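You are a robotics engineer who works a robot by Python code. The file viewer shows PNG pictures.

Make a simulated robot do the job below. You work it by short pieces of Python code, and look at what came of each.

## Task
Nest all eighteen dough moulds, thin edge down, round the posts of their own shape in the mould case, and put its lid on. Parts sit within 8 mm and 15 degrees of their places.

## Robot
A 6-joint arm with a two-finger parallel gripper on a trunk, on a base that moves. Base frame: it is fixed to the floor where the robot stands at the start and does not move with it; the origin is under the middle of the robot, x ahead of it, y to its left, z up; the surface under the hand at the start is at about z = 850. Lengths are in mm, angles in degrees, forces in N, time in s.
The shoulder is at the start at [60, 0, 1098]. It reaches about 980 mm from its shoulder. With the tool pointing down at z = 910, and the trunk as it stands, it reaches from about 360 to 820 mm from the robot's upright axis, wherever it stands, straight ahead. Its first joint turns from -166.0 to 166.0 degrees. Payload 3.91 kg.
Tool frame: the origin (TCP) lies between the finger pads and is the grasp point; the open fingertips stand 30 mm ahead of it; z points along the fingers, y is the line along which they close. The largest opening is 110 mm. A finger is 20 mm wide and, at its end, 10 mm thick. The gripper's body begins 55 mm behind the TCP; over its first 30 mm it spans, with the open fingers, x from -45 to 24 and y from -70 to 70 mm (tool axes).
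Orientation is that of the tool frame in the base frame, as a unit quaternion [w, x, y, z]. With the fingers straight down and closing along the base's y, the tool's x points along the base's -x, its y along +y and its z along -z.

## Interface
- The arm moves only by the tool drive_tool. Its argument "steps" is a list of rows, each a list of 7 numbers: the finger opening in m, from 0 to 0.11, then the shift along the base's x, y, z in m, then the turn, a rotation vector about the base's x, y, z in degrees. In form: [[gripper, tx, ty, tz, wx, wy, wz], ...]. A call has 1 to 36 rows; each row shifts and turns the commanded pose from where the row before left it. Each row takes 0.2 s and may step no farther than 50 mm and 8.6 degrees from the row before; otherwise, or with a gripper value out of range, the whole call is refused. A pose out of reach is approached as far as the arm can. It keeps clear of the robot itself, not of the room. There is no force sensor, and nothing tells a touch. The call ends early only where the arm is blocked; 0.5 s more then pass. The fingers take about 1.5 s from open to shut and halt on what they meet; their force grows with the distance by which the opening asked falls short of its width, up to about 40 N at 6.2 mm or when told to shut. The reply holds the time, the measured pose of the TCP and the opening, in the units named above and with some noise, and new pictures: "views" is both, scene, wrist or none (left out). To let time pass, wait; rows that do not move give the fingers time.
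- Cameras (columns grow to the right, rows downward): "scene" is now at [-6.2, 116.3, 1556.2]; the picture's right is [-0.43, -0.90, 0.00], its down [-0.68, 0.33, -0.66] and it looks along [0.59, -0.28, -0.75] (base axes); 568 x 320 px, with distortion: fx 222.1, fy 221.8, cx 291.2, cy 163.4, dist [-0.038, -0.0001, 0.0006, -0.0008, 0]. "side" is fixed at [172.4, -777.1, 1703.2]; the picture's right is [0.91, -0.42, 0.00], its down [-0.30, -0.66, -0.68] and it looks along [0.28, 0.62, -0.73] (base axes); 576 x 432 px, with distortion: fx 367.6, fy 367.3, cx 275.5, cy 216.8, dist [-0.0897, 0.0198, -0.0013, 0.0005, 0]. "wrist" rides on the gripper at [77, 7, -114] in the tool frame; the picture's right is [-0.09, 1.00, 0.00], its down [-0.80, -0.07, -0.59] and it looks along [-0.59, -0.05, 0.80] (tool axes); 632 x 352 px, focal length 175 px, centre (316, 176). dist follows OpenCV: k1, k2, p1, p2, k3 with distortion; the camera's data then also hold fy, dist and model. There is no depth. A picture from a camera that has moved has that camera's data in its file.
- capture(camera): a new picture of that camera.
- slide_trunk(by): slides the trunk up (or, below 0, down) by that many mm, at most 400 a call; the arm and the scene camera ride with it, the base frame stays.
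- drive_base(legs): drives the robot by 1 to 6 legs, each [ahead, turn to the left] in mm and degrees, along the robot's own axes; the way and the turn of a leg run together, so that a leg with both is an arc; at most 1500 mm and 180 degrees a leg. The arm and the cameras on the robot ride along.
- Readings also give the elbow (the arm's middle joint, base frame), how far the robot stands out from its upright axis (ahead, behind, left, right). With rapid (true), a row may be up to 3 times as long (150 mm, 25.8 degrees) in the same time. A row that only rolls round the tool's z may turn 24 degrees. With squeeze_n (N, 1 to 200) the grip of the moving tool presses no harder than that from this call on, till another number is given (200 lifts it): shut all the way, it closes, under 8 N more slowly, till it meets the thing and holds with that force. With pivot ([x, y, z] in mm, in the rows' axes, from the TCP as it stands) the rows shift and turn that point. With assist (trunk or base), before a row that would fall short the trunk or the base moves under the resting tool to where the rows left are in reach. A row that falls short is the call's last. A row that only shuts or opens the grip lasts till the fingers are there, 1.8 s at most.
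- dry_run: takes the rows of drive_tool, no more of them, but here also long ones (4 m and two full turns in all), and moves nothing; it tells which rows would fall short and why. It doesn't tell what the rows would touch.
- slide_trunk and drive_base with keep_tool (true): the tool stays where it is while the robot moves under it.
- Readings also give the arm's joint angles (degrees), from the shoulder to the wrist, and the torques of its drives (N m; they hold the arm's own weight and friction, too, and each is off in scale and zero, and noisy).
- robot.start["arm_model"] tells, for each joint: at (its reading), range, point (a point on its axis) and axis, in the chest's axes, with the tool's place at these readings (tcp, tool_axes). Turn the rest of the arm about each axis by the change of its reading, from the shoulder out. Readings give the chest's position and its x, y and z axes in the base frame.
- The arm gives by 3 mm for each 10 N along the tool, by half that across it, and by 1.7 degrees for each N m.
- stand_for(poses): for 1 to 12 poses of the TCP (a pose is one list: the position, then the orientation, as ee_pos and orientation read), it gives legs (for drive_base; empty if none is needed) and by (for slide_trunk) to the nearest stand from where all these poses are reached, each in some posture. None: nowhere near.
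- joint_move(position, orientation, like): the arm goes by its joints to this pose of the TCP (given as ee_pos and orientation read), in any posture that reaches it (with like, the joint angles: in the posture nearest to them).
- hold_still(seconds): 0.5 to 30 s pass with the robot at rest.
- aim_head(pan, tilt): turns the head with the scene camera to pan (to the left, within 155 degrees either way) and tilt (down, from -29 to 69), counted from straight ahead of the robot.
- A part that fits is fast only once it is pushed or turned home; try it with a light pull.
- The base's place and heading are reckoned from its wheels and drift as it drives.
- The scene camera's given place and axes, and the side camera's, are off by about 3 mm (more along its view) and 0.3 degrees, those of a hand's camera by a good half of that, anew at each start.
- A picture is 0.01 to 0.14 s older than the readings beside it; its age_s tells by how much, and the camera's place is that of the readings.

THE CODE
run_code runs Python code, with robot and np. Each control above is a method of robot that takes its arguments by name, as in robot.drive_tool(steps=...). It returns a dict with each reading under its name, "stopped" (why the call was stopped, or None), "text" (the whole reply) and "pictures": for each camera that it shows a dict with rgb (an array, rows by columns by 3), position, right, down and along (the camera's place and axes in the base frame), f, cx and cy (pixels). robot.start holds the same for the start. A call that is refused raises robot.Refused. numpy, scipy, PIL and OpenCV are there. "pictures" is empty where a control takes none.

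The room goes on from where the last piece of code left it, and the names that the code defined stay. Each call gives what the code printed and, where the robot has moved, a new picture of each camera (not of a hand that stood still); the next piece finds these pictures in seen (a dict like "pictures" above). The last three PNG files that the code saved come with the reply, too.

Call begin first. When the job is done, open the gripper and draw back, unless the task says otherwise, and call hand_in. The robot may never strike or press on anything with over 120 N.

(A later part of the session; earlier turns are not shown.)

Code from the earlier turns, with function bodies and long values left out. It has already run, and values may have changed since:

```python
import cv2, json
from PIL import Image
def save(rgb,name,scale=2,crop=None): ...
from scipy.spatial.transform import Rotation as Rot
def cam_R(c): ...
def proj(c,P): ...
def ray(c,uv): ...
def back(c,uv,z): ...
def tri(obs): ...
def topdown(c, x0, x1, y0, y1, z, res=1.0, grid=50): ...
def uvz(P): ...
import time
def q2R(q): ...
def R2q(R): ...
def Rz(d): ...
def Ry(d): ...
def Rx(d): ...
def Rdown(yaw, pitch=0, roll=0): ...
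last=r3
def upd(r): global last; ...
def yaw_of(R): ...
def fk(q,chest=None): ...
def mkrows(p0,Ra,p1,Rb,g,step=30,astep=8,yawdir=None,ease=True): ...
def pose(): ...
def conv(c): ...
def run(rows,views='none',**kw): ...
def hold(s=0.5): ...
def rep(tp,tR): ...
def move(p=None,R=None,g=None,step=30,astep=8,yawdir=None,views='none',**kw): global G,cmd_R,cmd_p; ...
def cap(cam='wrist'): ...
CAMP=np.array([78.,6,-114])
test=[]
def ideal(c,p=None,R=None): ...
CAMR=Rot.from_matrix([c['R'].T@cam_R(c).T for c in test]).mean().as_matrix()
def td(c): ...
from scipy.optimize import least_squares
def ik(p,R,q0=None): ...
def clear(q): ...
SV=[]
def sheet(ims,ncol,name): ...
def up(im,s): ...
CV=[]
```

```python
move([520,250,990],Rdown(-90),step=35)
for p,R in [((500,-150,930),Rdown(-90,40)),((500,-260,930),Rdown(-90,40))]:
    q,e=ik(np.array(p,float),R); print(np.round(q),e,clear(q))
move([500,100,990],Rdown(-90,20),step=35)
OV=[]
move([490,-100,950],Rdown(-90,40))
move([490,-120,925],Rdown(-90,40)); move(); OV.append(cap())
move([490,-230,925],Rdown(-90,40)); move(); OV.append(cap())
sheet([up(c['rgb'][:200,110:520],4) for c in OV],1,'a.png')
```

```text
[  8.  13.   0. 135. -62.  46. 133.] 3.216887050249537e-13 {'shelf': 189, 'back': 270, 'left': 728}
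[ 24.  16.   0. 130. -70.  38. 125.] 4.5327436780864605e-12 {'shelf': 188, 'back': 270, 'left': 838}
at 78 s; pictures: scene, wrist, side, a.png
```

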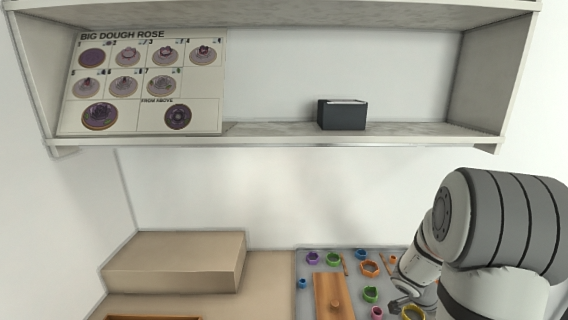

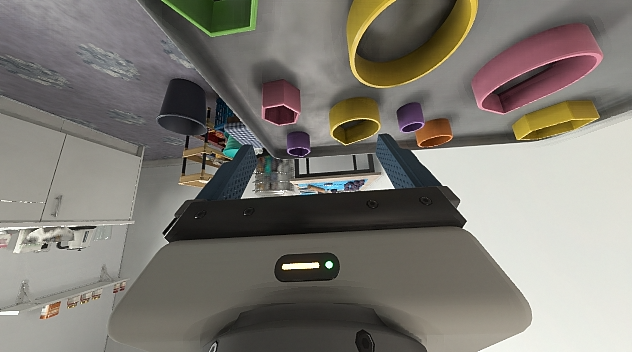

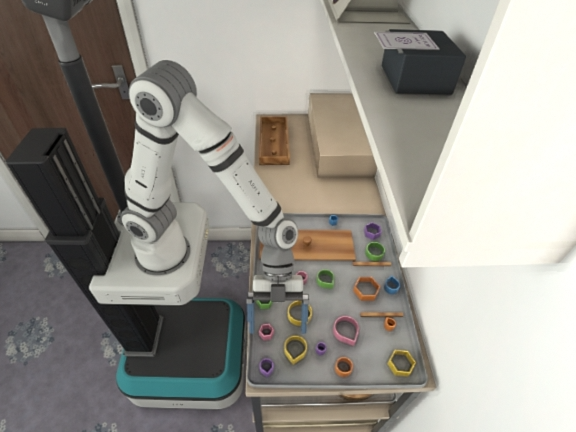

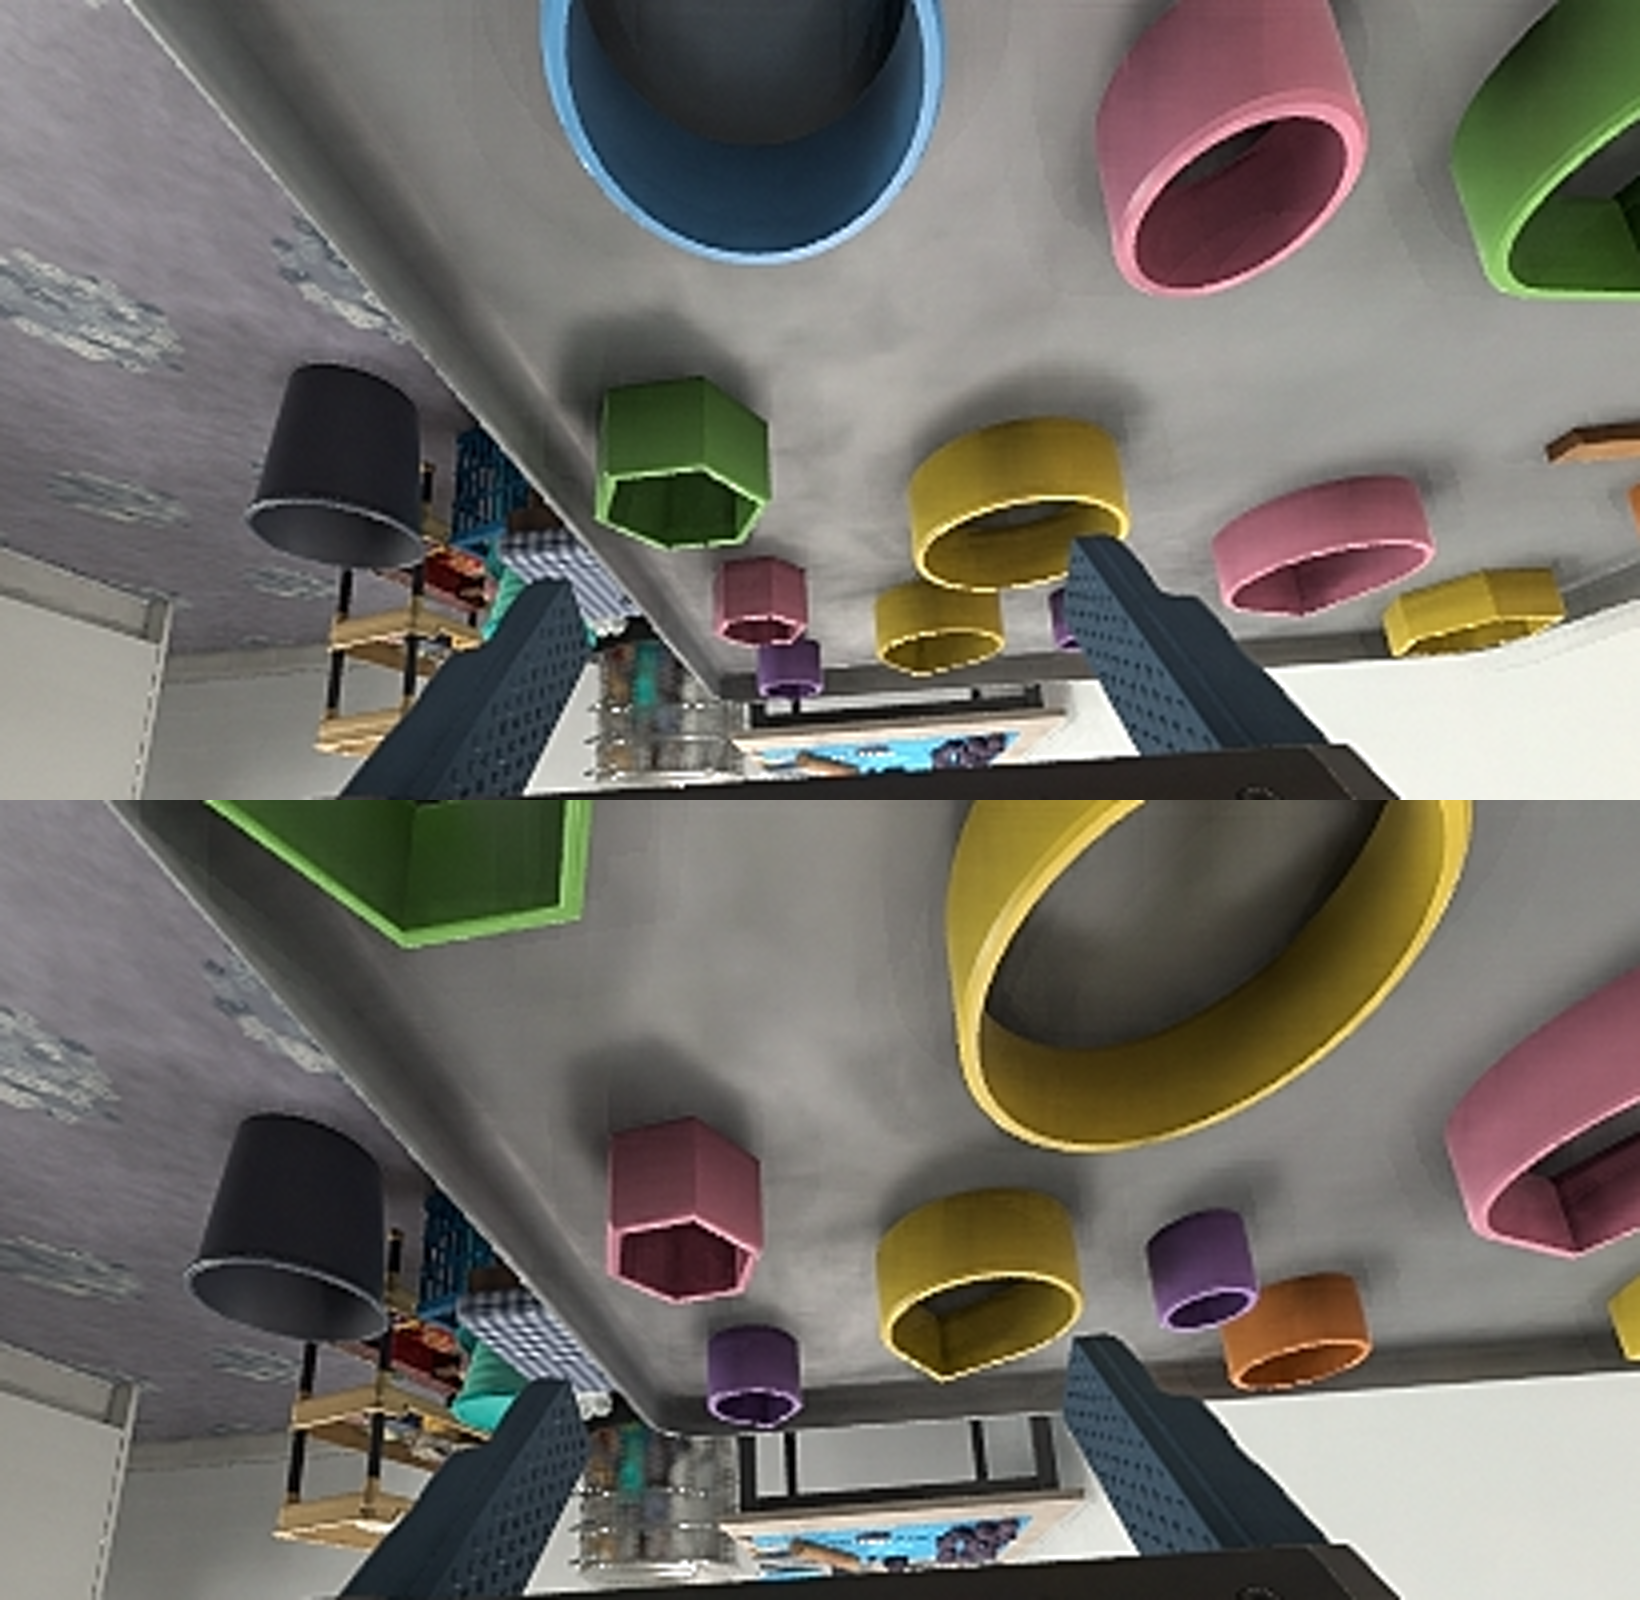

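```python
move([520,-200,960],Rdown(-90,40))
move([540,-200,960],Rdown(-90))
KV=[]
for p,y in [((540,-230,925),-90),((520,-230,925),-150),((530,-220,960),-45),((560,-200,925),0),((560,-200,925),45),((540,-180,925),90),((500,-190,935),130)]:
    q,e=ik(np.array(p,float),Rdown(y))
    move(p,Rdown(y),astep=8); move(); KV.append(cap()); print(y,last['joint angles'])
move([560,-190,960],Rdown(0))
sheet([up(c['rgb'][:200,110:520],2) for c in KV],2,'a.png')
```

```text
-90 [33.7, 21.0, 0.0, 113.1, 0.2, 45.7, 56.4]
-150 [35.0, 19.1, 0.0, 116.1, -0.1, 44.5, 115.0]
-45 [33.4, 16.3, 0.0, 113.7, -0.1, 50.0, 11.7]
0 [29.3, 21.2, 0.0, 112.8, -0.3, 46.2, -29.1]
45 [29.4, 21.2, 0.0, 112.8, 0.1, 46.2, -74.3]
90 [28.3, 18.0, 0.0, 117.8, -0.2, 44.3, -118.1]
130 [32.2, 13.6, 0.0, 122.4, -0.1, 43.9, -161.9]
at 100 s; pictures: scene, wrist, side, a.png
```

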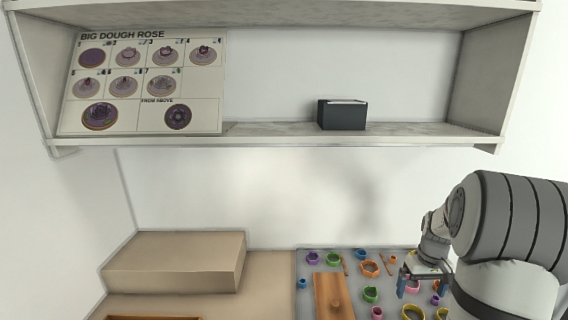

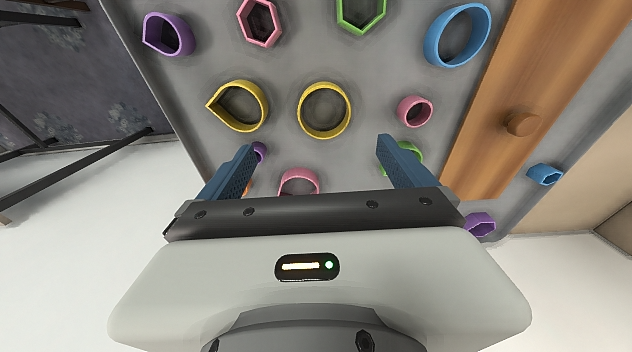

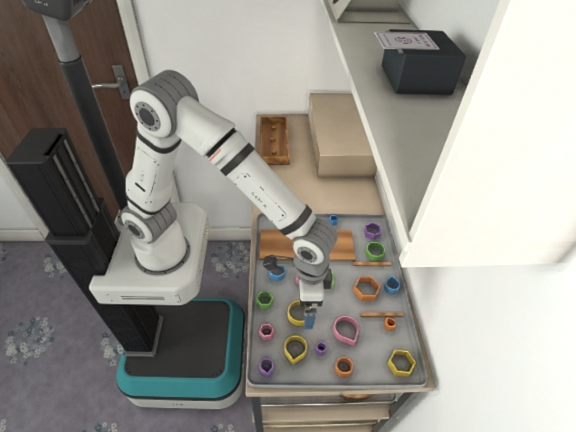

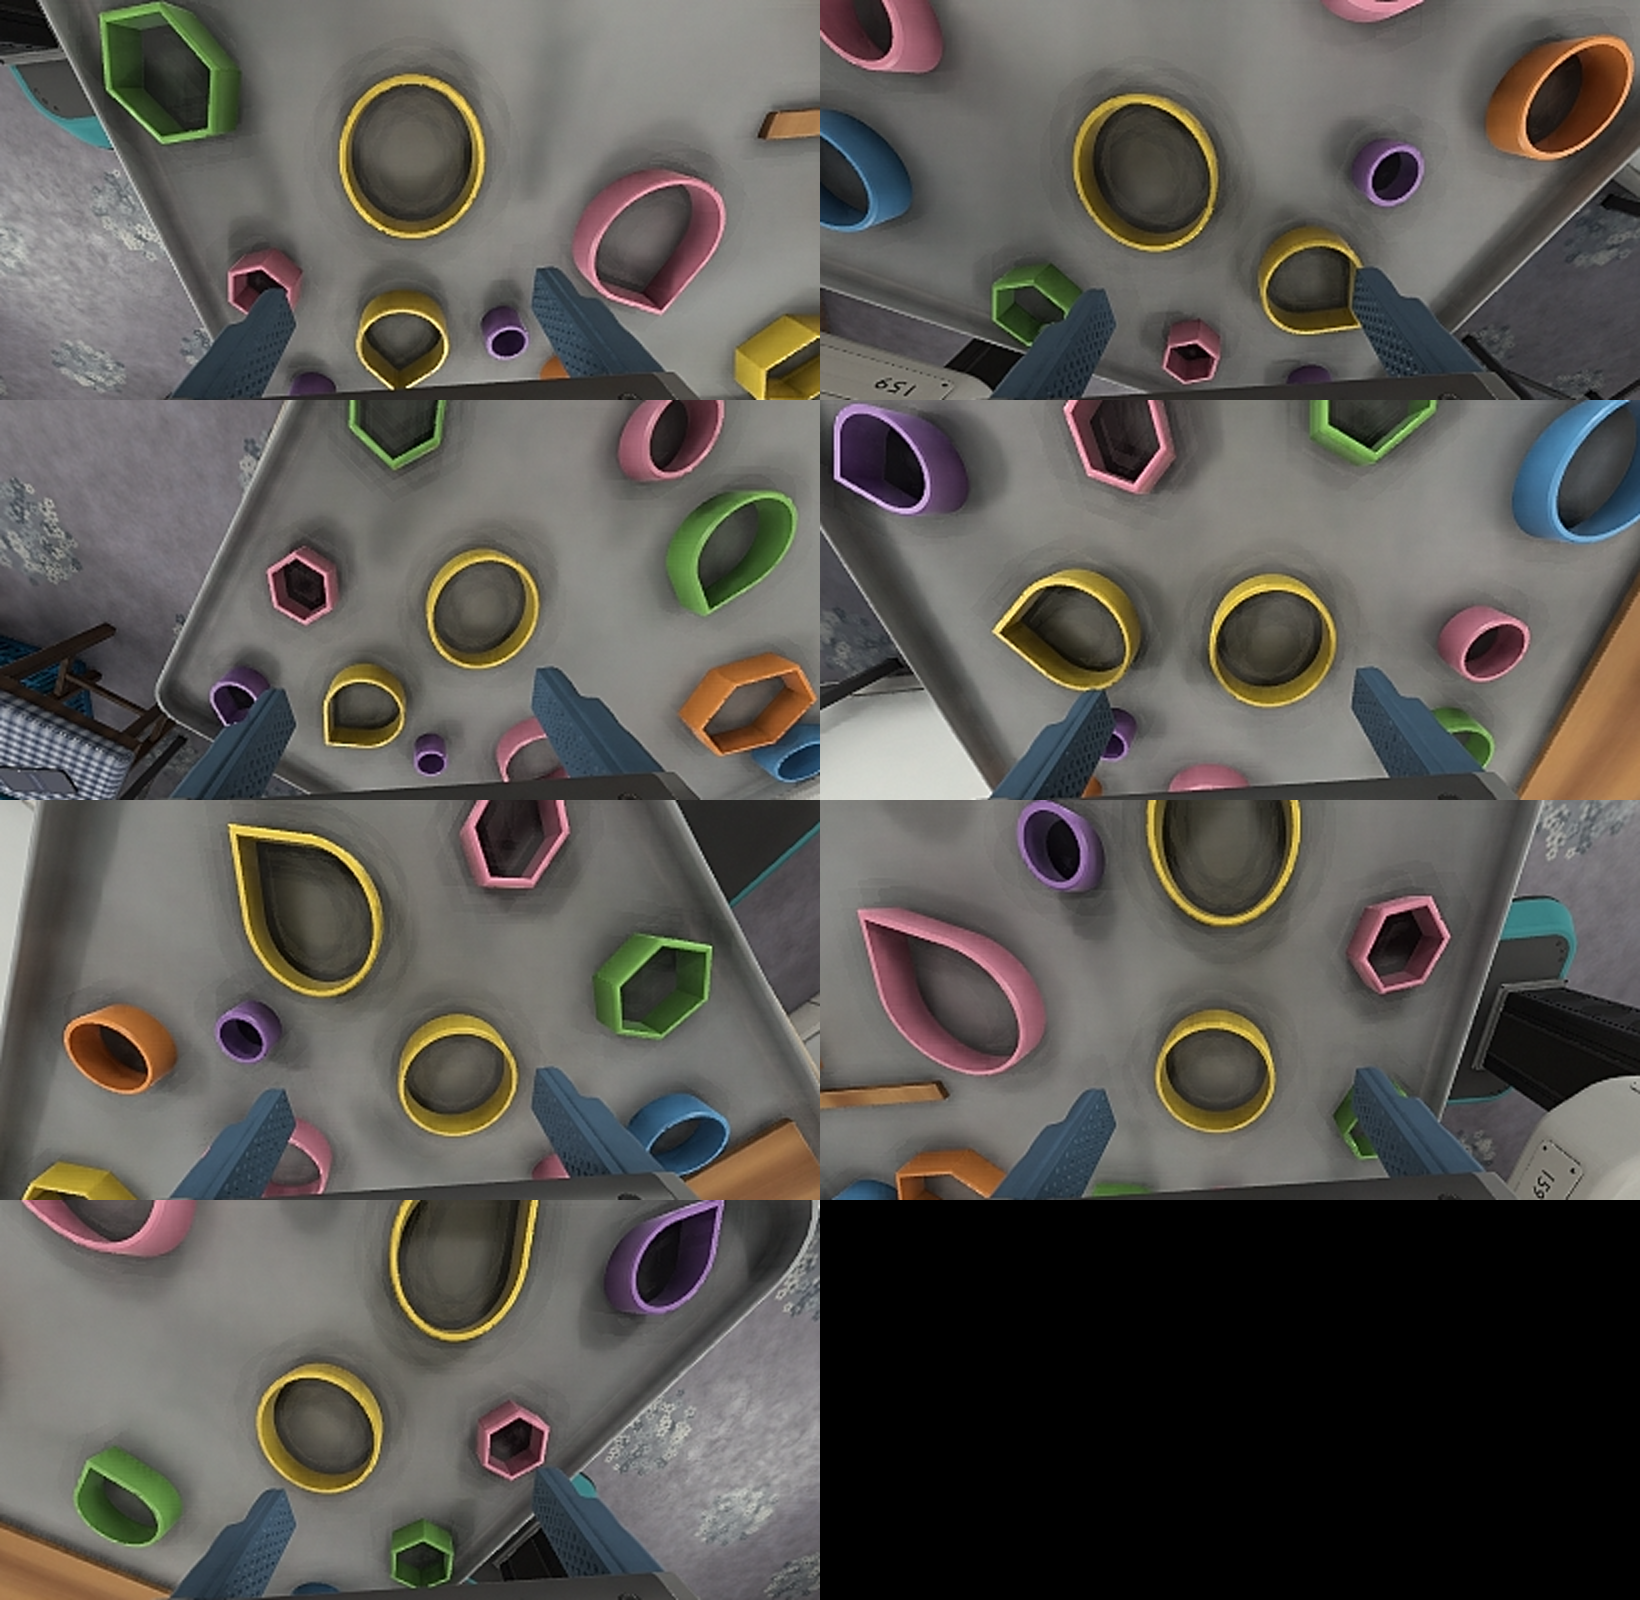

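```python
def px(x,y): return (110+(x%820)/2, (y%400)/2)
print(tri([(ideal(KV[2]),px(326,745)),(ideal(KV[3]),px(994,632)),(ideal(KV[4]),px(230,825))]))
print(tri([(ideal(KV[0]),px(661,314)),(ideal(KV[5]),px(858,910))]))
def gmask(op):
    m=np.ones((352,632),np.uint8)
    cv2.fillPoly(m,[np.array([(160,235),(185,197),(440,182),(470,215),(545,320),(545,352),(100,352),(100,310)])],0)
    for s in(-1,1):
        P=[(x,s*(op/2+y),z) for x in(-11,11) for y,z in((-0.5,31),(10,31),(-0.5,-55),(22,-55),(15,12))]
        uv=proj(dict(position=CAMP,right=CAMR[:,0],down=CAMR[:,1],along=CAMR[:,2],f=175.3,cx=316,cy=176),np.array(P,float))
        cv2.fillConvexPoly(m,cv2.convexHull(np.round(uv).astype(np.int32)),0)
    return m
m=gmask(110); im=KV[0]['rgb'].copy(); im[m==0]=im[m==0]//2+np.array([100,0,0],np.uint8); save(im,'b.png',2)
def mosaic(views,x0,x1,y0,y1,z,res):
    xs=np.arange(x1,x0,-res); ys=np.arange(y1,y0,-res); X,Y=np.meshgrid(xs,ys,indexing='ij')
    best=np.full(X.shape,1e9); out=np.zeros(X.shape+(3,),np.uint8)
    for c in views:
        c=ideal(c); im=topdown(c,x0,x1,y0,y1,z,res,0)
        mm=topdown(dict(c,rgb=gmask(c['open'])*255),x0,x1,y0,y1,z,res,0)>250
        d=np.hypot(X-c['position'][0],Y-c['position'][1]); d[~mm]=1e9
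        k=d<best; out[k]=im[k]; best[k]=d[k]
    for x in np.arange(np.ceil(x0/50)*50,x1,50):
        r=int((x1-x)/res); cv2.putText(out,str(int(x)),(2,r+4),0,0.45,(255,0,0),1)
        for y in np.arange(np.ceil(y0/50)*50,y1,50): cv2.circle(out,(int((y1-y)/res),r),2,(255,0,0),-1)
    for y in np.arange(np.ceil(y0/50)*50,y1,50): cv2.putText(out,str(int(y)),(int((y1-y)/res)-14,12),0,0.45,(255,0,0),1)
    return out
Image.fromarray(mosaic(SV,390,870,-400,200,878,0.5)).save('a.png')
```

```text
(array([ 526.7724548 , -314.92989123,  865.06092822]), [array([0.3, 0.5]), array([0.8, 0.3]), array([ 0.3, -2. ])])
(array([ 679.75484474, -265.3007345 ,  868.46100769]), [array([2.9, 1.1]), array([5. , 0.2])])
at 100 s; pictures: b.png, a.png
```

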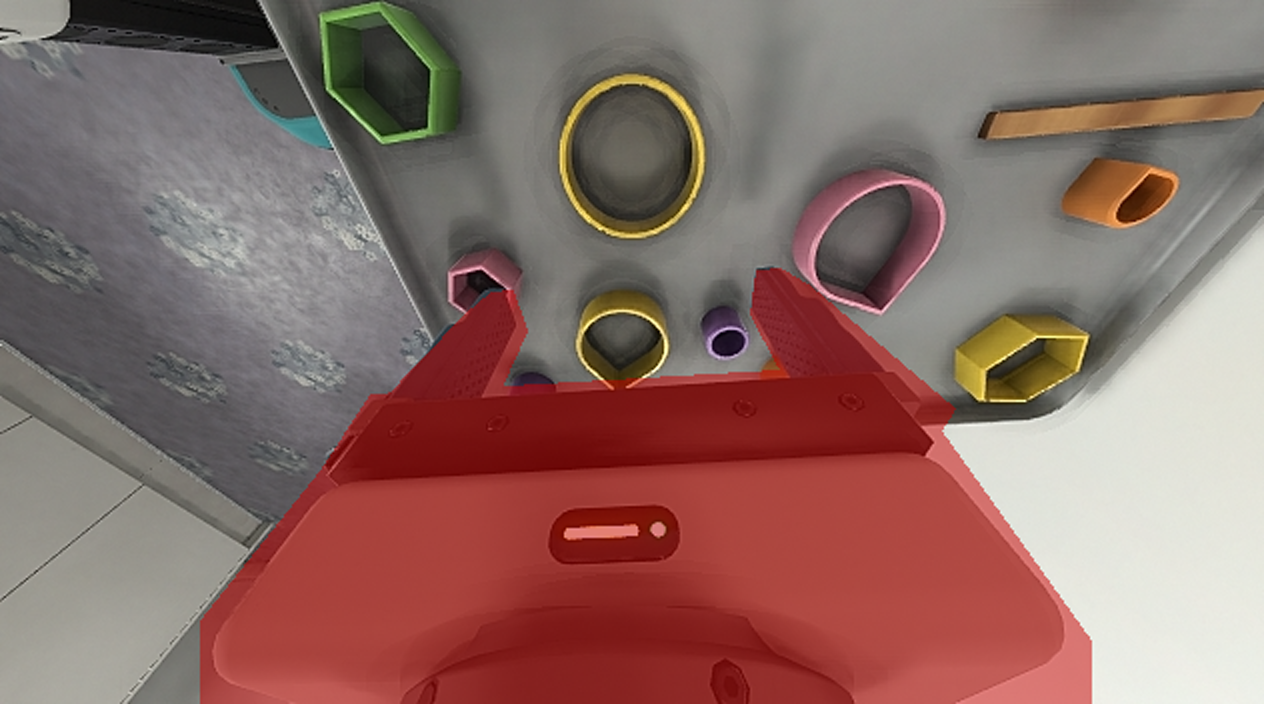

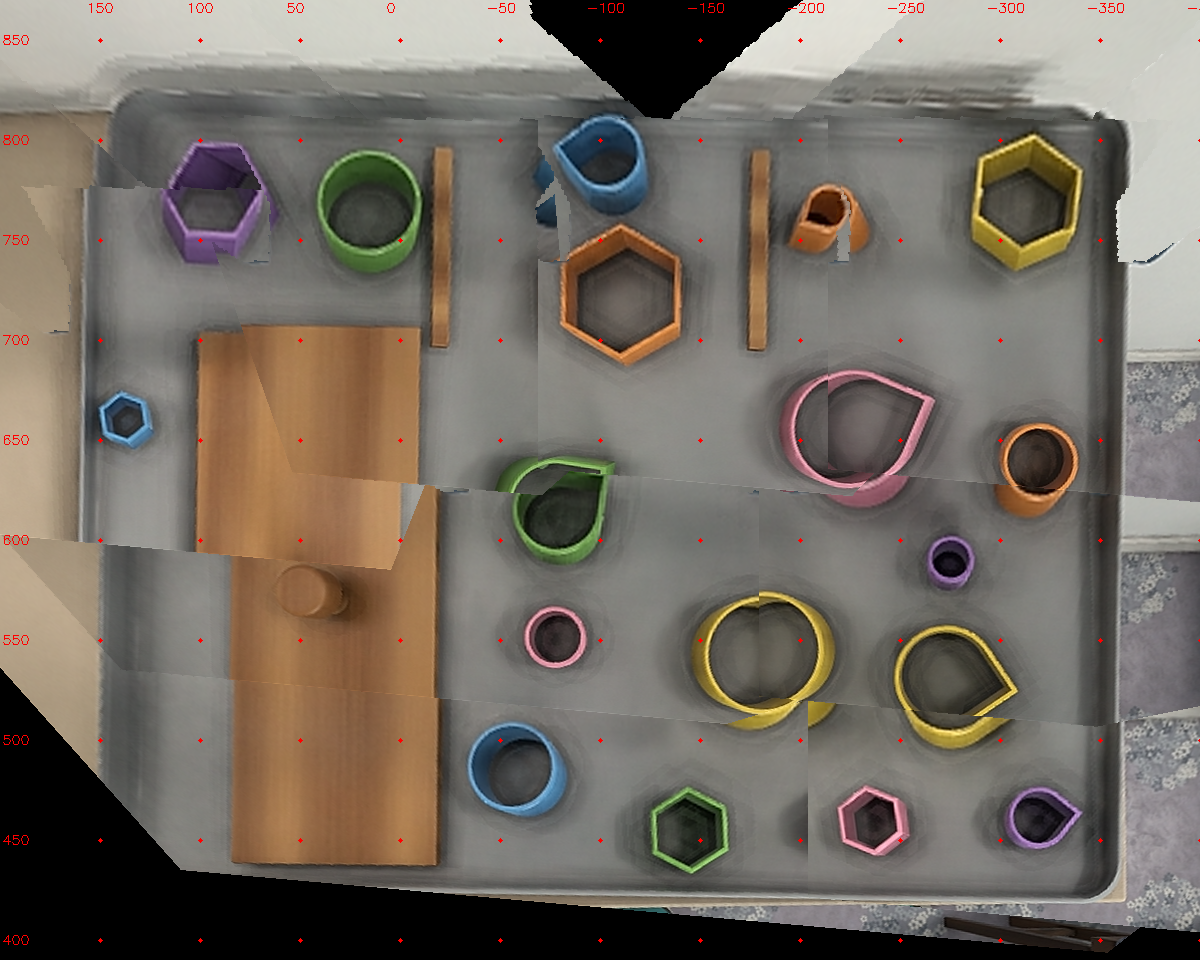

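```python
from scipy.ndimage import map_coordinates, gaussian_filter1d
M={ # name: shape,size idx,u,v,yaw
'R0':['R',0,589,-275,0],'R1':['R',1,551,-77,0],'R2':['R',2,640,-319,0],'R3':['R',3,486,-56,0],'R4':['R',4,772,16,0],'R5':['R',5,545,-182,0],
'H0':['H',0,661,137,8],'H1':['H',1,460,-236,12],'H2':['H',2,455,-144,2],'H3':['H',3,775,93,30],'H4':['H',4,776,-314,-2],'H5':['H',5,728,-111,0],
'D0':['D',0,766,-215,125],'D1':['D',1,462,-319,-87],'D2':['D',2,795,-103,88],'D3':['D',3,619,-80,-52],'D4':['D',4,531,-273,-100],'D5':['D',5,657,-226,-70]}
TIP=1.414
def outline(sh,r,n=None,tip=None):
    # centre line points and outward normals, r = inradius
    tip=TIP if tip is None else tip
    if n is None: n=int(max(24,r*2.4)//6*6)
    if sh=='R':
        a=np.arange(n)*2*np.pi/n; N=np.c_[np.cos(a),np.sin(a)]; return N*r,N
    if sh=='H':
        P=[];N=[];m=n//6
        for k in range(6):
            a=np.radians(30+60*k); nn=np.array([np.cos(a),np.sin(a)]); t=np.array([-nn[1],nn[0]])
            for s in np.linspace(-1,1,m)*0.78: P.append(nn*r+t*s*r*0.57735);N.append(nn)
        return np.array(P),np.array(N)
    b=np.arccos(1/tip); m=n//6
    a=np.linspace(b,2*np.pi-b,n-2*m); N=np.c_[np.cos(a),np.sin(a)]; P=N*r
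    s=np.linspace(0.12,0.8,m)[:,None]; T=np.array([r*tip,0])
    return np.vstack([(P[0]+(T-P[0])*s)[::-1],P,P[-1]+(T-P[-1])*s]),np.vstack([np.tile(N[0],(m,1)),N,np.tile(N[-1],(m,1))])
def rot2(d): a=np.radians(d); return np.array([[np.cos(a),-np.sin(a)],[np.sin(a),np.cos(a)]])
def shape3(sh,r,u,v,yaw,z,n=None,tip=None):
    P,N=outline(sh,r,n,tip); A=rot2(yaw)
    return np.c_[P@A.T+[u,v],np.full(len(P),z)],np.c_[N@A.T,np.zeros(len(P))]
def feat(c):
    if 'F' not in c:
        a=c['rgb'].astype(np.float32); c['F']=a.max(2)-0.45*a.min(2); c['mask']=gmask(c['open'])
    return c['F']
def ridge(c,ci,P,N,rng=3.0,w=2.5,F=None):
    F=feat(c) if F is None else F
    ds=0.1; s=np.arange(-rng-w,rng+w+1e-6,ds)
    uv=proj(ci,P[:,None]+N[:,None]*s[None,:,None])
    pr=map_coordinates(F,[uv[...,1],uv[...,0]],order=3,mode='nearest')
    ok=(map_coordinates(c['mask'],[uv[...,1],uv[...,0]],order=0,cval=0)>0)[:,int(rng/ds)-5:len(s)-int(rng/ds)+5].all(1)
    g=gaussian_filter1d(pr,3,axis=1,order=1)/ds; h=int(round(w/2/ds))
    a=g[:,:-2*h]; b=-g[:,2*h:]; ss=s[h:-h]
    resp=np.sqrt(np.maximum(a,0)*np.maximum(b,0))+0.15*(a+b); resp[:,np.abs(ss)>rng]=-1
    k=resp.argmax(1); off=ss[k]; val=resp.max(1)
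    ok&=(np.abs(off)<rng-0.05)&(val>4)
    return proj(ci,P+N*off[:,None]),ok,val,off
def mkcam(p,R,camp=None,camr=None,f=None,cxy=None):
    camp=CAMP if camp is None else camp; camr=CAMR if camr is None else camr
    Mx=R@camr; cxy=CXY if cxy is None else cxy
    return dict(position=p+R@camp,right=Mx[:,0],down=Mx[:,1],along=Mx[:,2],f=FOC if f is None else f,cx=cxy[0],cy=cxy[1])
FOC=175.3; CXY=(315.5,175.5)
def backf(ci,uv,z):
    D=np.c_[(uv[:,0]-ci['cx'])/ci['f'],(uv[:,1]-ci['cy'])/ci['f'],np.ones(len(uv))]@cam_R(ci)
    return ci['position']+D*((z-ci['position'][2])/D[:,2])[:,None]
def fit1(c,ci,sh,r,u,v,yaw,z,rngs=(4,2,1.2),freer=False,w=2.5,F=None,freeyaw=True):
    x=np.array([u,v,yaw,r],float); n=int(max(24,r*2.4)//6*6)
    for rng in rngs:
        P,N=shape3(sh,x[3],x[0],x[1],x[2],z,n); uv,ok,val,off=ridge(c,ci,P,N,rng,w,F)
        if ok.sum()<8: return None
        Q=backf(ci,uv,z); x0=x.copy()
        def f(x):
            P,N=shape3(sh,x[3],x[0],x[1],x[2],z,n)
            return np.r_[((Q-P)*N).sum(1)[ok],(x[3]-r)*(0.01 if freer else 30),(x[2]-yaw)*(0.005 if sh!='R' and freeyaw else 10)]
        s=least_squares(f,x,loss='cauchy',f_scale=max(0.3,rng/5)); x=s.x
    res=s.fun[:-2]
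    return dict(x=x,n=int(ok.sum()),N=n,inl=int((np.abs(res)<0.5).sum()),mad=float(np.median(np.abs(res))))
VIEWS=SV+KV+[test[0]]
def rad(i): return 10.25+3.8*i
for k,m in M.items():
    out=[]
    for j,c in enumerate(VIEWS):
        ci=mkcam(*c['cmd'])
        if np.hypot(*(ci['position'][:2]-m[2:4]))>170: continue
        s=fit1(c,ci,m[0],rad(m[1]),m[2],m[3],m[4],875,rngs=(5,3,1.5),freer=True)
        if s and s['inl']>0.6*s['N']: out.append((j,np.round(s['x'],1).tolist(),s['inl'],round(s['mad'],2)))
    print(k); [print('   ',o) for o in out]
```

```text
R0
    (0, [591.3, -276.4, -0.0, 10.5], 17, 0.14)
    (3, [592.0, -275.0, 0.0, 10.6], 24, 0.1)
    (8, [590.5, -271.7, 0.0, 10.4], 24, 0.1)
    (9, [593.6, -271.2, 0.0, 10.6], 24, 0.12)
    (10, [590.9, -272.9, 0.0, 10.5], 21, 0.15)
    (12, [594.5, -277.0, 0.0, 10.7], 24, 0.09)
R1
    (1, [554.4, -75.8, 0.0, 14.2], 23, 0.08)
    (2, [552.2, -76.6, -0.0, 14.4], 30, 0.08)
    (10, [553.5, -71.6, -0.0, 14.4], 21, 0.1)
    (11, [554.5, -74.0, -0.0, 14.2], 28, 0.11)
    (15, [553.9, -75.4, 0.0, 14.1], 29, 0.11)
R2
    (3, [641.1, -319.9, -0.0, 17.8], 39, 0.1)
    (4, [639.6, -320.3, -0.0, 17.9], 30, 0.09)
    (9, [642.8, -316.0, -0.0, 17.8], 42, 0.18)
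    (12, [644.5, -322.2, -0.0, 18.0], 38, 0.09)
R3
    (1, [488.1, -54.1, 0.0, 21.6], 48, 0.1)
    (11, [488.1, -52.3, -0.0, 21.7], 34, 0.11)
    (15, [487.7, -53.5, 0.0, 21.6], 47, 0.1)
R4
    (6, [771.7, 16.4, 0.0, 25.3], 60, 0.11)
R5
    (1, [545.2, -181.7, -0.0, 28.8], 51, 0.1)
    (2, [543.0, -182.3, 0.0, 28.8], 66, 0.1)
    (3, [545.5, -180.2, -0.0, 28.8], 51, 0.09)
    (8, [543.8, -176.7, 0.0, 28.9], 65, 0.01)
    (9, [547.0, -175.8, 0.0, 29.0], 65, 0.07)
    (10, [544.3, -177.7, -0.0, 28.9], 66, 0.09)
    (11, [545.0, -180.1, -0.0, 28.9], 66, 0.09)
    (12, [547.1, -181.6, 0.0, 28.9], 65, 0.1)
    (13, [549.4, -181.3, 0.0, 28.9], 65, 0.09)
    (14, [550.1, -179.3, 0.0, 28.9], 65, 0.09)
    (15, [544.6, -181.2, -0.0, 28.8], 65, 0.1)
H0
    (6, [663.4, 139.5, 9.4, 10.6], 24, 0.07)
    (7, [662.6, 139.2, 9.1, 10.7], 24, 0.07)
H1
    (0, [460.8, -233.4, 7.9, 14.4], 30, 0.08)
    (1, [461.4, -233.9, 8.3, 14.2], 30, 0.08)
    (10, [460.5, -230.2, 8.0, 14.3], 30, 0.08)
    (11, [461.1, -232.3, 7.7, 14.3], 19, 0.07)
    (13, [465.6, -233.6, 8.1, 14.3], 30, 0.06)
    (15, [461.0, -233.4, 7.7, 14.4], 30, 0.05)
H2
    (0, [455.2, -144.4, 2.9, 17.9], 42, 0.09)
    (1, [455.8, -144.6, 2.8, 18.1], 41, 0.03)
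    (8, [453.9, -139.8, 2.9, 18.1], 38, 0.09)
    (9, [456.8, -138.1, 2.9, 17.9], 28, 0.07)
    (12, [457.7, -144.9, 2.6, 17.9], 42, 0.11)
    (14, [460.3, -142.7, 2.8, 17.7], 27, 0.08)
    (15, [455.4, -144.0, 2.3, 18.1], 36, 0.08)
H3
H4
    (4, [776.4, -313.6, -6.4, 25.1], 58, 0.1)
H5
    (5, [726.3, -108.9, -0.4, 28.9], 65, 0.11)
    (6, [725.5, -110.0, -0.3, 28.7], 55, 0.08)
D0
    (5, [768.6, -214.8, 118.7, 10.7], 15, 0.12)
D1
    (0, [462.3, -319.7, -83.3, 14.3], 30, 0.08)
    (11, [462.4, -318.8, -83.7, 14.1], 27, 0.02)
    (14, [468.1, -318.0, -82.6, 14.2], 25, 0.08)
    (15, [462.4, -319.9, -83.2, 14.2], 30, 0.08)
D2
    (5, [796.8, -101.2, 82.3, 17.8], 35, 0.1)
D3
    (2, [617.4, -77.8, -54.4, 21.6], 46, 0.11)
    (10, [618.9, -72.9, -54.6, 21.6], 45, 0.08)
D4
    (0, [530.6, -274.1, -100.8, 25.3], 59, 0.09)
    (3, [531.6, -272.7, -100.9, 25.2], 45, 0.02)
    (8, [530.0, -269.9, -99.6, 25.1], 43, 0.1)
    (9, [533.1, -268.9, -100.2, 25.2], 45, 0.11)
    (10, [530.4, -270.9, -101.2, 25.1], 59, 0.1)
    (11, [530.9, -273.2, -101.2, 25.1], 57, 0.09)
    (12, [533.6, -274.7, -100.7, 25.4], 60, 0.09)
    (14, [536.3, -272.2, -100.6, 25.2], 38, 0.06)
    (15, [530.8, -274.1, -101.0, 25.1], 55, 0.08)
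D5
    (3, [657.5, -224.7, -67.2, 28.7], 52, 0.11)
    (4, [656.2, -225.2, -67.7, 28.8], 50, 0.1)
    (5, [656.0, -225.3, -67.9, 28.7], 66, 0.09)
    (8, [656.2, -221.2, -68.4, 28.5], 55, 0.12)
    (13, [662.5, -226.1, -67.6, 29.1], 66, 0.11)
at 100 s; pictures: none, as the robot has not moved
```

```python
def rad(i): return 10.62+3.645*i
CAMR0=CAMR.copy(); CAMP0=np.array([77.72,6.42,-114.36])
def toolpose(c):
    # best guess of the tool's pose for a picture
    Rc=cam_R(c).T@CAMR0.T
    R=Rot.from_matrix([Rc,c['R']]).mean(weights=[2,1]).as_matrix()
    p2=c['position']-R@CAMP0
    return 0.5*(c['cmd'][0]+OFFC)+0.25*c['tcp']+0.25*p2, R
allv=SV+KV+CV+test
OFFC=np.mean([c['tcp']-c['cmd'][0] for c in allv],0); print('OFFC',OFFC,np.std([c['tcp']-c['cmd'][0] for c in allv],0))
for c in SV+KV+CV: 
    p,R=toolpose(c); print(np.round(c['cmd'][0]),round(yaw_of(R)),np.round(c['tcp']-c['cmd'][0],1),np.round(c['position']-R@CAMP0-c['cmd'][0],1),np.round(Rot.from_matrix(R@c['cmd'][1].T).as_rotvec(degrees=True),2))
VIEWS=SV+KV+[test[0]]+OV
def collect(ZT):
    obs=[]
    for k,m in M.items():
        for j,c in enumerate(VIEWS):
            ci=mkcam(*toolpose(c))
            if np.hypot(*(ci['position'][:2]-m[2:4]))>175: continue
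            s=fit1(c,ci,m[0],rad(m[1]),m[2],m[3],m[4],ZT,rngs=(6,3,1.5),freer=True)
            if s and s['inl']>0.5*s['N'] and abs(s['x'][3]-rad(m[1]))<0.6:
                x=s['x']; n=s['N']; P,N=shape3(m[0],x[3],x[0],x[1],x[2],ZT,n); uv,ok,val,off=ridge(c,ci,P,N,1.0)
                obs.append((k,j,uv,ok,n,x))
    return obs
M['H3'][2:]=[777,94,30]; M['D0'][2:]=[768,-215,119];M['D2'][2:]=[797,-101,82]
obs=collect(875); print(len(obs), {k:sum(o[0]==k for o in obs) for k in M})
def BA(obs,freef=False):
    keys=[k for k in M if any(o[0]==k for o in obs)]
    x0=np.r_[CAMP,0,0,0,875,175.3,10.62,3.645,TIP,np.concatenate([np.mean([o[5][:3] for o in obs if o[0]==k],0) for k in keys]),np.zeros(6*len(VIEWS))]
    TP=[toolpose(c) for c in VIEWS]; nb=11+3*len(keys)
    def f(x):
        cr=Rot.from_rotvec(x[3:6],degrees=True).as_matrix()@CAMR0; D=x[nb:].reshape(-1,6)
        cams=[mkcam(p+d[:3],Rot.from_rotvec(d[3:],degrees=True).as_matrix()@R,x[:3],cr,x[7]) for (p,R),d in zip(TP,D)]
        out=[]
        for k,j,uv,ok,n,_ in obs:
            m=M[k]; i=11+3*keys.index(k)
            P,N=shape3(m[0],x[8]+x[9]*m[1],x[i],x[i+1],x[i+2] if m[0]!='R' else 0,x[6],n,x[10])
            out.append(((backf(cams[j],uv,x[6])-P)*N).sum(1)[ok]/0.4)
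        return np.concatenate(out+[(D/[.4,.4,.4,.08,.08,.08]).ravel(),(x[:3]-CAMP0)/3,x[3:6]/0.3,[(x[7]-175.3)/(2 if freef else .02)],(x[11:nb]-x0[11:nb])*0.01])
    s=least_squares(f,x0,loss='soft_l1',x_scale='jac',max_nfev=25)
    sd=np.sqrt(np.diag(np.linalg.inv(s.jac.T@s.jac)))
    print('cost',s.cost,'n',len(s.fun)); print(np.round(s.x[:11],3)); print(np.round(sd[:11],3))
    return s.x,keys,nb
t=time.time(); xb,keys,nb=BA(obs); print(np.round(xb[nb:].reshape(-1,6),2)); print(time.time()-t)
xb2,_,_=BA(obs,True)
```

```text
OFFC [0.55361904 0.43441085 0.03333333] [0.68113388 0.70259183 0.84862886]
[ 520. -290.  945.] 0 [ 1.3  1.1 -0.2] [ 1.3  0.8 -0.4] [-0.07  0.23  0.06]
[ 520. -130.  945.] 0 [ 0.2 -0.3 -1. ] [0.1 0.2 0.6] [-0.1   0.14 -0.  ]
[ 620. -100.  945.] 0 [1.2 1.5 0.3] [ 1.1  0.8 -0.6] [-0.08  0.17  0.06]
[ 620. -270.  945.] 0 [-0.3 -0.5 -0.1] [ 0.5 -0.7  1.9] [-0.01  0.13  0.12]
[ 735. -290.  945.] 0 [1.5 1.7 0. ] [1.9 0.8 1.1] [-0.03  0.13  0.09]
[ 735. -150.  945.] 0 [-0.3  0.6  0.5] [ 0.4 -0.2  0.8] [-0.09  0.11  0.02]
[735.   0. 945.] 0 [0.6 1.  0.3] [0.1 1.5 0.1] [-0.08  0.15  0.12]
[700. 100. 945.] 0 [-0.3 -0.3  1.4] [0.4 1.1 0.1] [-0.12  0.18  0.01]
[ 540. -230.  925.] -90 [ 2.8 -0.5 -0.8] [ 1.8 -0.9 -0.3] [-0.02 -0.26 -0.09]
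[ 520. -230.  925.] -150 [ 0.9 -0.7 -1. ] [ 0.6 -2.2  0.2] [-0.23 -0.1   0.11]
[ 530. -220.  960.] -45 [ 0.3 -0.4 -0.9] [ 0.9 -1.9  0.2] [-0.04 -0.09  0.  ]
[ 560. -200.  925.] 0 [ 0.3  0.8 -0.5] [-0.1 -1.2 -0.3] [-0.1   0.27  0.15]
[ 560. -200.  925.] 45 [-0.2  0.8 -0.7] [-0.7 -1.7  0.1] [ 0.14  0.06 -0.13]
[ 540. -180.  925.] 90 [ 0.3 -0.  -2.3] [-1.1  0.2 -0. ] [-0.03  0.16 -0.02]
[ 500. -190.  935.] 130 [ 0.7 -0.7  0.4] [-0.9  0.1  1.1] [-0.09  0.06 -0.17]
[555. 470. 960.] 0 [ 1.   0.6 -0.6] [ 0.   0.8 -0.5] [-0.05  0.19  0.02]
[555. 560. 960.] 0 [1.  1.3 1.1] [0.8 0.9 1.2] [-0.12  0.22 -0.02]
[555. 630. 960.] 0 [0.1 1.  0.8] [0.  0.5 1.2] [-0.04  0.13 -0.01]
[490. 560. 945.] 0 [ 1.2 -0.3  1. ] [ 0.9  0.4 -0.2] [-0.05  0.14  0.05]
[480. 610. 960.] 90 [ 0.6 -0.2 -1.3] [-0.8  0.1  0. ] [-0.3   0.14 -0.02]
[480. 530. 945.] 90 [ 0.4  0.4 -0.7] [-0.8  0.9 -0. ] [-0.33  0.12 -0.08]
[480. 440. 945.] 90 [-0.4  0.7  0.2] [-0.2  0.2  0.4] [-0.21  0.11 -0.07]
[480. 450. 945.] 0 [ 0.1  1.2 -1. ] [-0.3  0.3 -1. ] [ 0.11 -0.07  0.15]
[480. 440. 945.] -90 [ 1.3  1.5 -0.1] [ 0.8 -1.1  0.2] [0.08 0.1  0.19]
[480. 520. 945.] -90 [-0.2  0.2 -1.2] [-0.6 -1.2 -0.3] [0.06 0.18 0.25]
83 {'R0': 8, 'R1': 7, 'R2': 4, 'R3': 4, 'R4': 1, 'R5': 12, 'H0': 2, 'H1': 9, 'H2': 8, 'H3': 0, 'H4': 1, 'H5': 2, 'D0': 1, 'D1': 5, 'D2': 1, 'D3': 3, 'D4': 10, 'D5': 5}
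cost 281.98121237246085 n 3560
[ 7.60140e+01  7.25100e+00 -1.13006e+02 -7.50000e-02 -1.29000e-01
 -1.69000e-01  8.75480e+02  1.75300e+02  1.05620e+01  3.61400e+00
  1.40600e+00]
[0.19  0.169 0.739 0.033 0.039 0.066 0.686 0.02  0.021 0.006 0.003]
[[ 0.62  0.2   0.16  0.05  0.03 -0.02]
 [-0.08  0.27  0.09 -0.01 -0.02  0.01]
 [ 0.8   0.53  0.15 -0.04  0.   -0.01]
 [-0.65 -0.14  0.14 -0.01  0.01 -0.08]
 [-0.4   0.02  0.14 -0.03 -0.01 -0.  ]
 [ 0.09  0.01 -0.19 -0.04  0.01  0.03]
 [-0.14  0.03  0.18 -0.13  0.05  0.02]
 [ 0.26 -0.26 -0.1  -0.02 -0.01 -0.  ]
 [ 0.01 -0.02  0.24 -0.04 -0.    0.05]
 [ 0.31  0.13 -0.11 -0.06 -0.03  0.01]
 [-0.14 -0.46 -0.22 -0.12  0.03 -0.03]
 [ 0.31 -0.47  0.08 -0.06 -0.02 -0.03]
 [-0.07 -0.07 -0.12  0.07  0.06  0.03]
 [-0.28  0.16  0.42 -0.04  0.03  0.05]
 [-0.16 -0.   -0.41 -0.06 -0.03 -0.  ]
 [-0.07 -0.04 -0.2   0.01 -0.   -0.  ]
 [-0.18 -0.3  -0.02 -0.02 -0.07  0.08]
 [ 0.07  0.36 -0.36 -0.02 -0.03 -0.02]]
40.61688780784607
cost 281.80858534096535 n 3560
[ 7.59380e+01  7.27900e+00 -1.13382e+02 -7.30000e-02 -1.23000e-01
 -1.61000e-01  8.75851e+02  1.75281e+02  1.05620e+01  3.61400e+00
  1.40600e+00]
[0.241 0.17  0.72  0.033 0.04  0.066 0.674 0.223 0.021 0.006 0.003]
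at 100 s; pictures: none, as the robot has not moved
```

```python
CAMP=xb[:3].copy(); CAMR=Rot.from_rotvec(xb[3:6],degrees=True).as_matrix()@CAMR0; ZT=875.5; TIP=1.41
def rad(i): return 10.562+3.614*i
for i,k in enumerate(keys):
    M[k][2:]=[round(float(a),1) for a in xb[11+3*i:14+3*i]]
    if k[0]=='R': M[k][4]=0
print(M)
def cam(c): 
    d=mkcam(*toolpose(c)); d['rgb']=c['rgb']; return d
def ov(c,items,scale=4,crop=None,ci=None):
    ci=cam(c) if ci is None else ci
    x0,y0,x1,y1=crop if crop is not None else (110,0,520,200)
    im=up(c['rgb'][y0:y1,x0:x1],scale).copy()
    for P,col in items:
        for q in proj(ci,P): 
            if abs(q).max()<2000: cv2.circle(im,(int(round((q[0]-x0+.5)*scale-.5)),int(round((q[1]-y0+.5)*scale-.5))),1,col,-1)
    return im
its=[]
for k,m in M.items():
    its+=[(shape3(m[0],rad(m[1]),m[2],m[3],m[4],ZT)[0],(255,0,0)),(shape3(m[0],rad(m[1]),m[2],m[3],m[4],ZT-25)[0],(0,255,255))]
sheet([ov(OV[0],its),ov(OV[1],its)],1,'a.png')
# case corners
def p2(x,y): return (110+(x%820+.5)/2-.5,(y%400+.5)/2-.5)
def p3(x,y): return (110+(x+.5)/3-.5,(y%600+.5)/3-.5)
print('near back',tri([(cam(CV[0]),p3(504,349)),(cam(CV[1]),p3(262,968)),(cam(CV[2]),p3(79,1583)),(cam(CV[5]),p2(236,435)),(cam(CV[6]),p2(1124,660)),(cam(CV[8]),p2(1335,1077))]))
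print('far back',tri([(cam(CV[1]),p3(1050,881)),(cam(CV[2]),p3(835,1500)),(cam(CV[3]),p2(673,315))]))
print('near front',tri([(cam(CV[3]),p2(102,152)),(cam(CV[6]),p2(1338,642)),(cam(CV[7]),p2(355,956)),(cam(CV[8]),p2(1130,1096))]))
print('floor near back',tri([(cam(CV[1]),p3(300,929)),(cam(CV[2]),p3(127,1544)),(cam(CV[5]),p2(277,457)),(cam(CV[8]),p2(1313,1052))]))
print('drop tip',tri([(cam(CV[0]),p3(916,121)),(cam(CV[1]),p3(624,751)),(cam(CV[2]),p3(407,1372)),(cam(CV[4]),p2(1219,177)),(cam(CV[9]),p2(407,1361))]))
print('wall',tri([(cam(CV[1]),p3(1098,1060)),(cam(CV[2]),p3(947,1675))]))
Image.fromarray(np.vstack([topdown(cam(c),410,560,390,720,866,0.3,0) for c in (CV[1],CV[3])])).save('b.png')
```

```text
{'R0': ['R', 0, 593.7, -273.6, 0], 'R1': ['R', 1, 555.9, -74.1, 0], 'R2': ['R', 2, 642.8, -318.1, 0], 'R3': ['R', 3, 490.1, -52.6, 0], 'R4': ['R', 4, 773.4, 18.8, 0], 'R5': ['R', 5, 547.1, -179.2, 0], 'H0': ['H', 0, 665.1, 140.6, 9.6], 'H1': ['H', 1, 464.1, -231.3, 8.2], 'H2': ['H', 2, 458.2, -142.7, 2.8], 'H3': ['H', 3, 777, 94, 30], 'H4': ['H', 4, 778.9, -310.8, -6.3], 'H5': ['H', 5, 728.4, -107.3, -0.0], 'D0': ['D', 0, 770.8, -212.3, 118.8], 'D1': ['D', 1, 465.9, -317.1, -82.8], 'D2': ['D', 2, 798.4, -99.4, 82.7], 'D3': ['D', 3, 620.8, -75.1, -54.2], 'D4': ['D', 4, 533.6, -271.6, -100.7], 'D5': ['D', 5, 658.9, -223.3, -67.5]}
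near back (array([536.21663682, 431.16996439, 882.07369034]), [array([-0.9, -0.6]), array([-0. , -0.3]), array([1.4, 0.3]), array([ 0. , -0.9]), array([-1.2,  1.2]), array([-0.8,  0.4])])
far back (array([529.74956575, 707.69031343, 884.94870122]), [array([ 0.1, -0.3]), array([0.1, 0.2]), array([-0.1,  0.1])])
near front (array([424.40728772, 430.56438801, 883.02115289]), [array([-0.3,  0. ]), array([-0.4,  0.6]), array([-1.1, -0.6]), array([ 0.1, -0.6])])
floor near back (array([528.85723501, 437.65476711, 860.79321198]), [array([-0.6, -0.1]), array([0.8, 0.3]), array([0.5, 0.6]), array([0. , 0.3])])
drop tip (array([482.68572139, 569.66644281, 868.88664785]), [array([ 0.1, -0.6]), array([-0.3, -0.5]), array([0.2, 0.5]), array([-0.5,  0.2]), array([-0. , -0.1])])
wall (array([623.17957176, 785.96727948, 853.05145381]), [array([0.1, 0.6]), array([-0.1, -0.6])])
at 100 s; pictures: a.png, b.png
```

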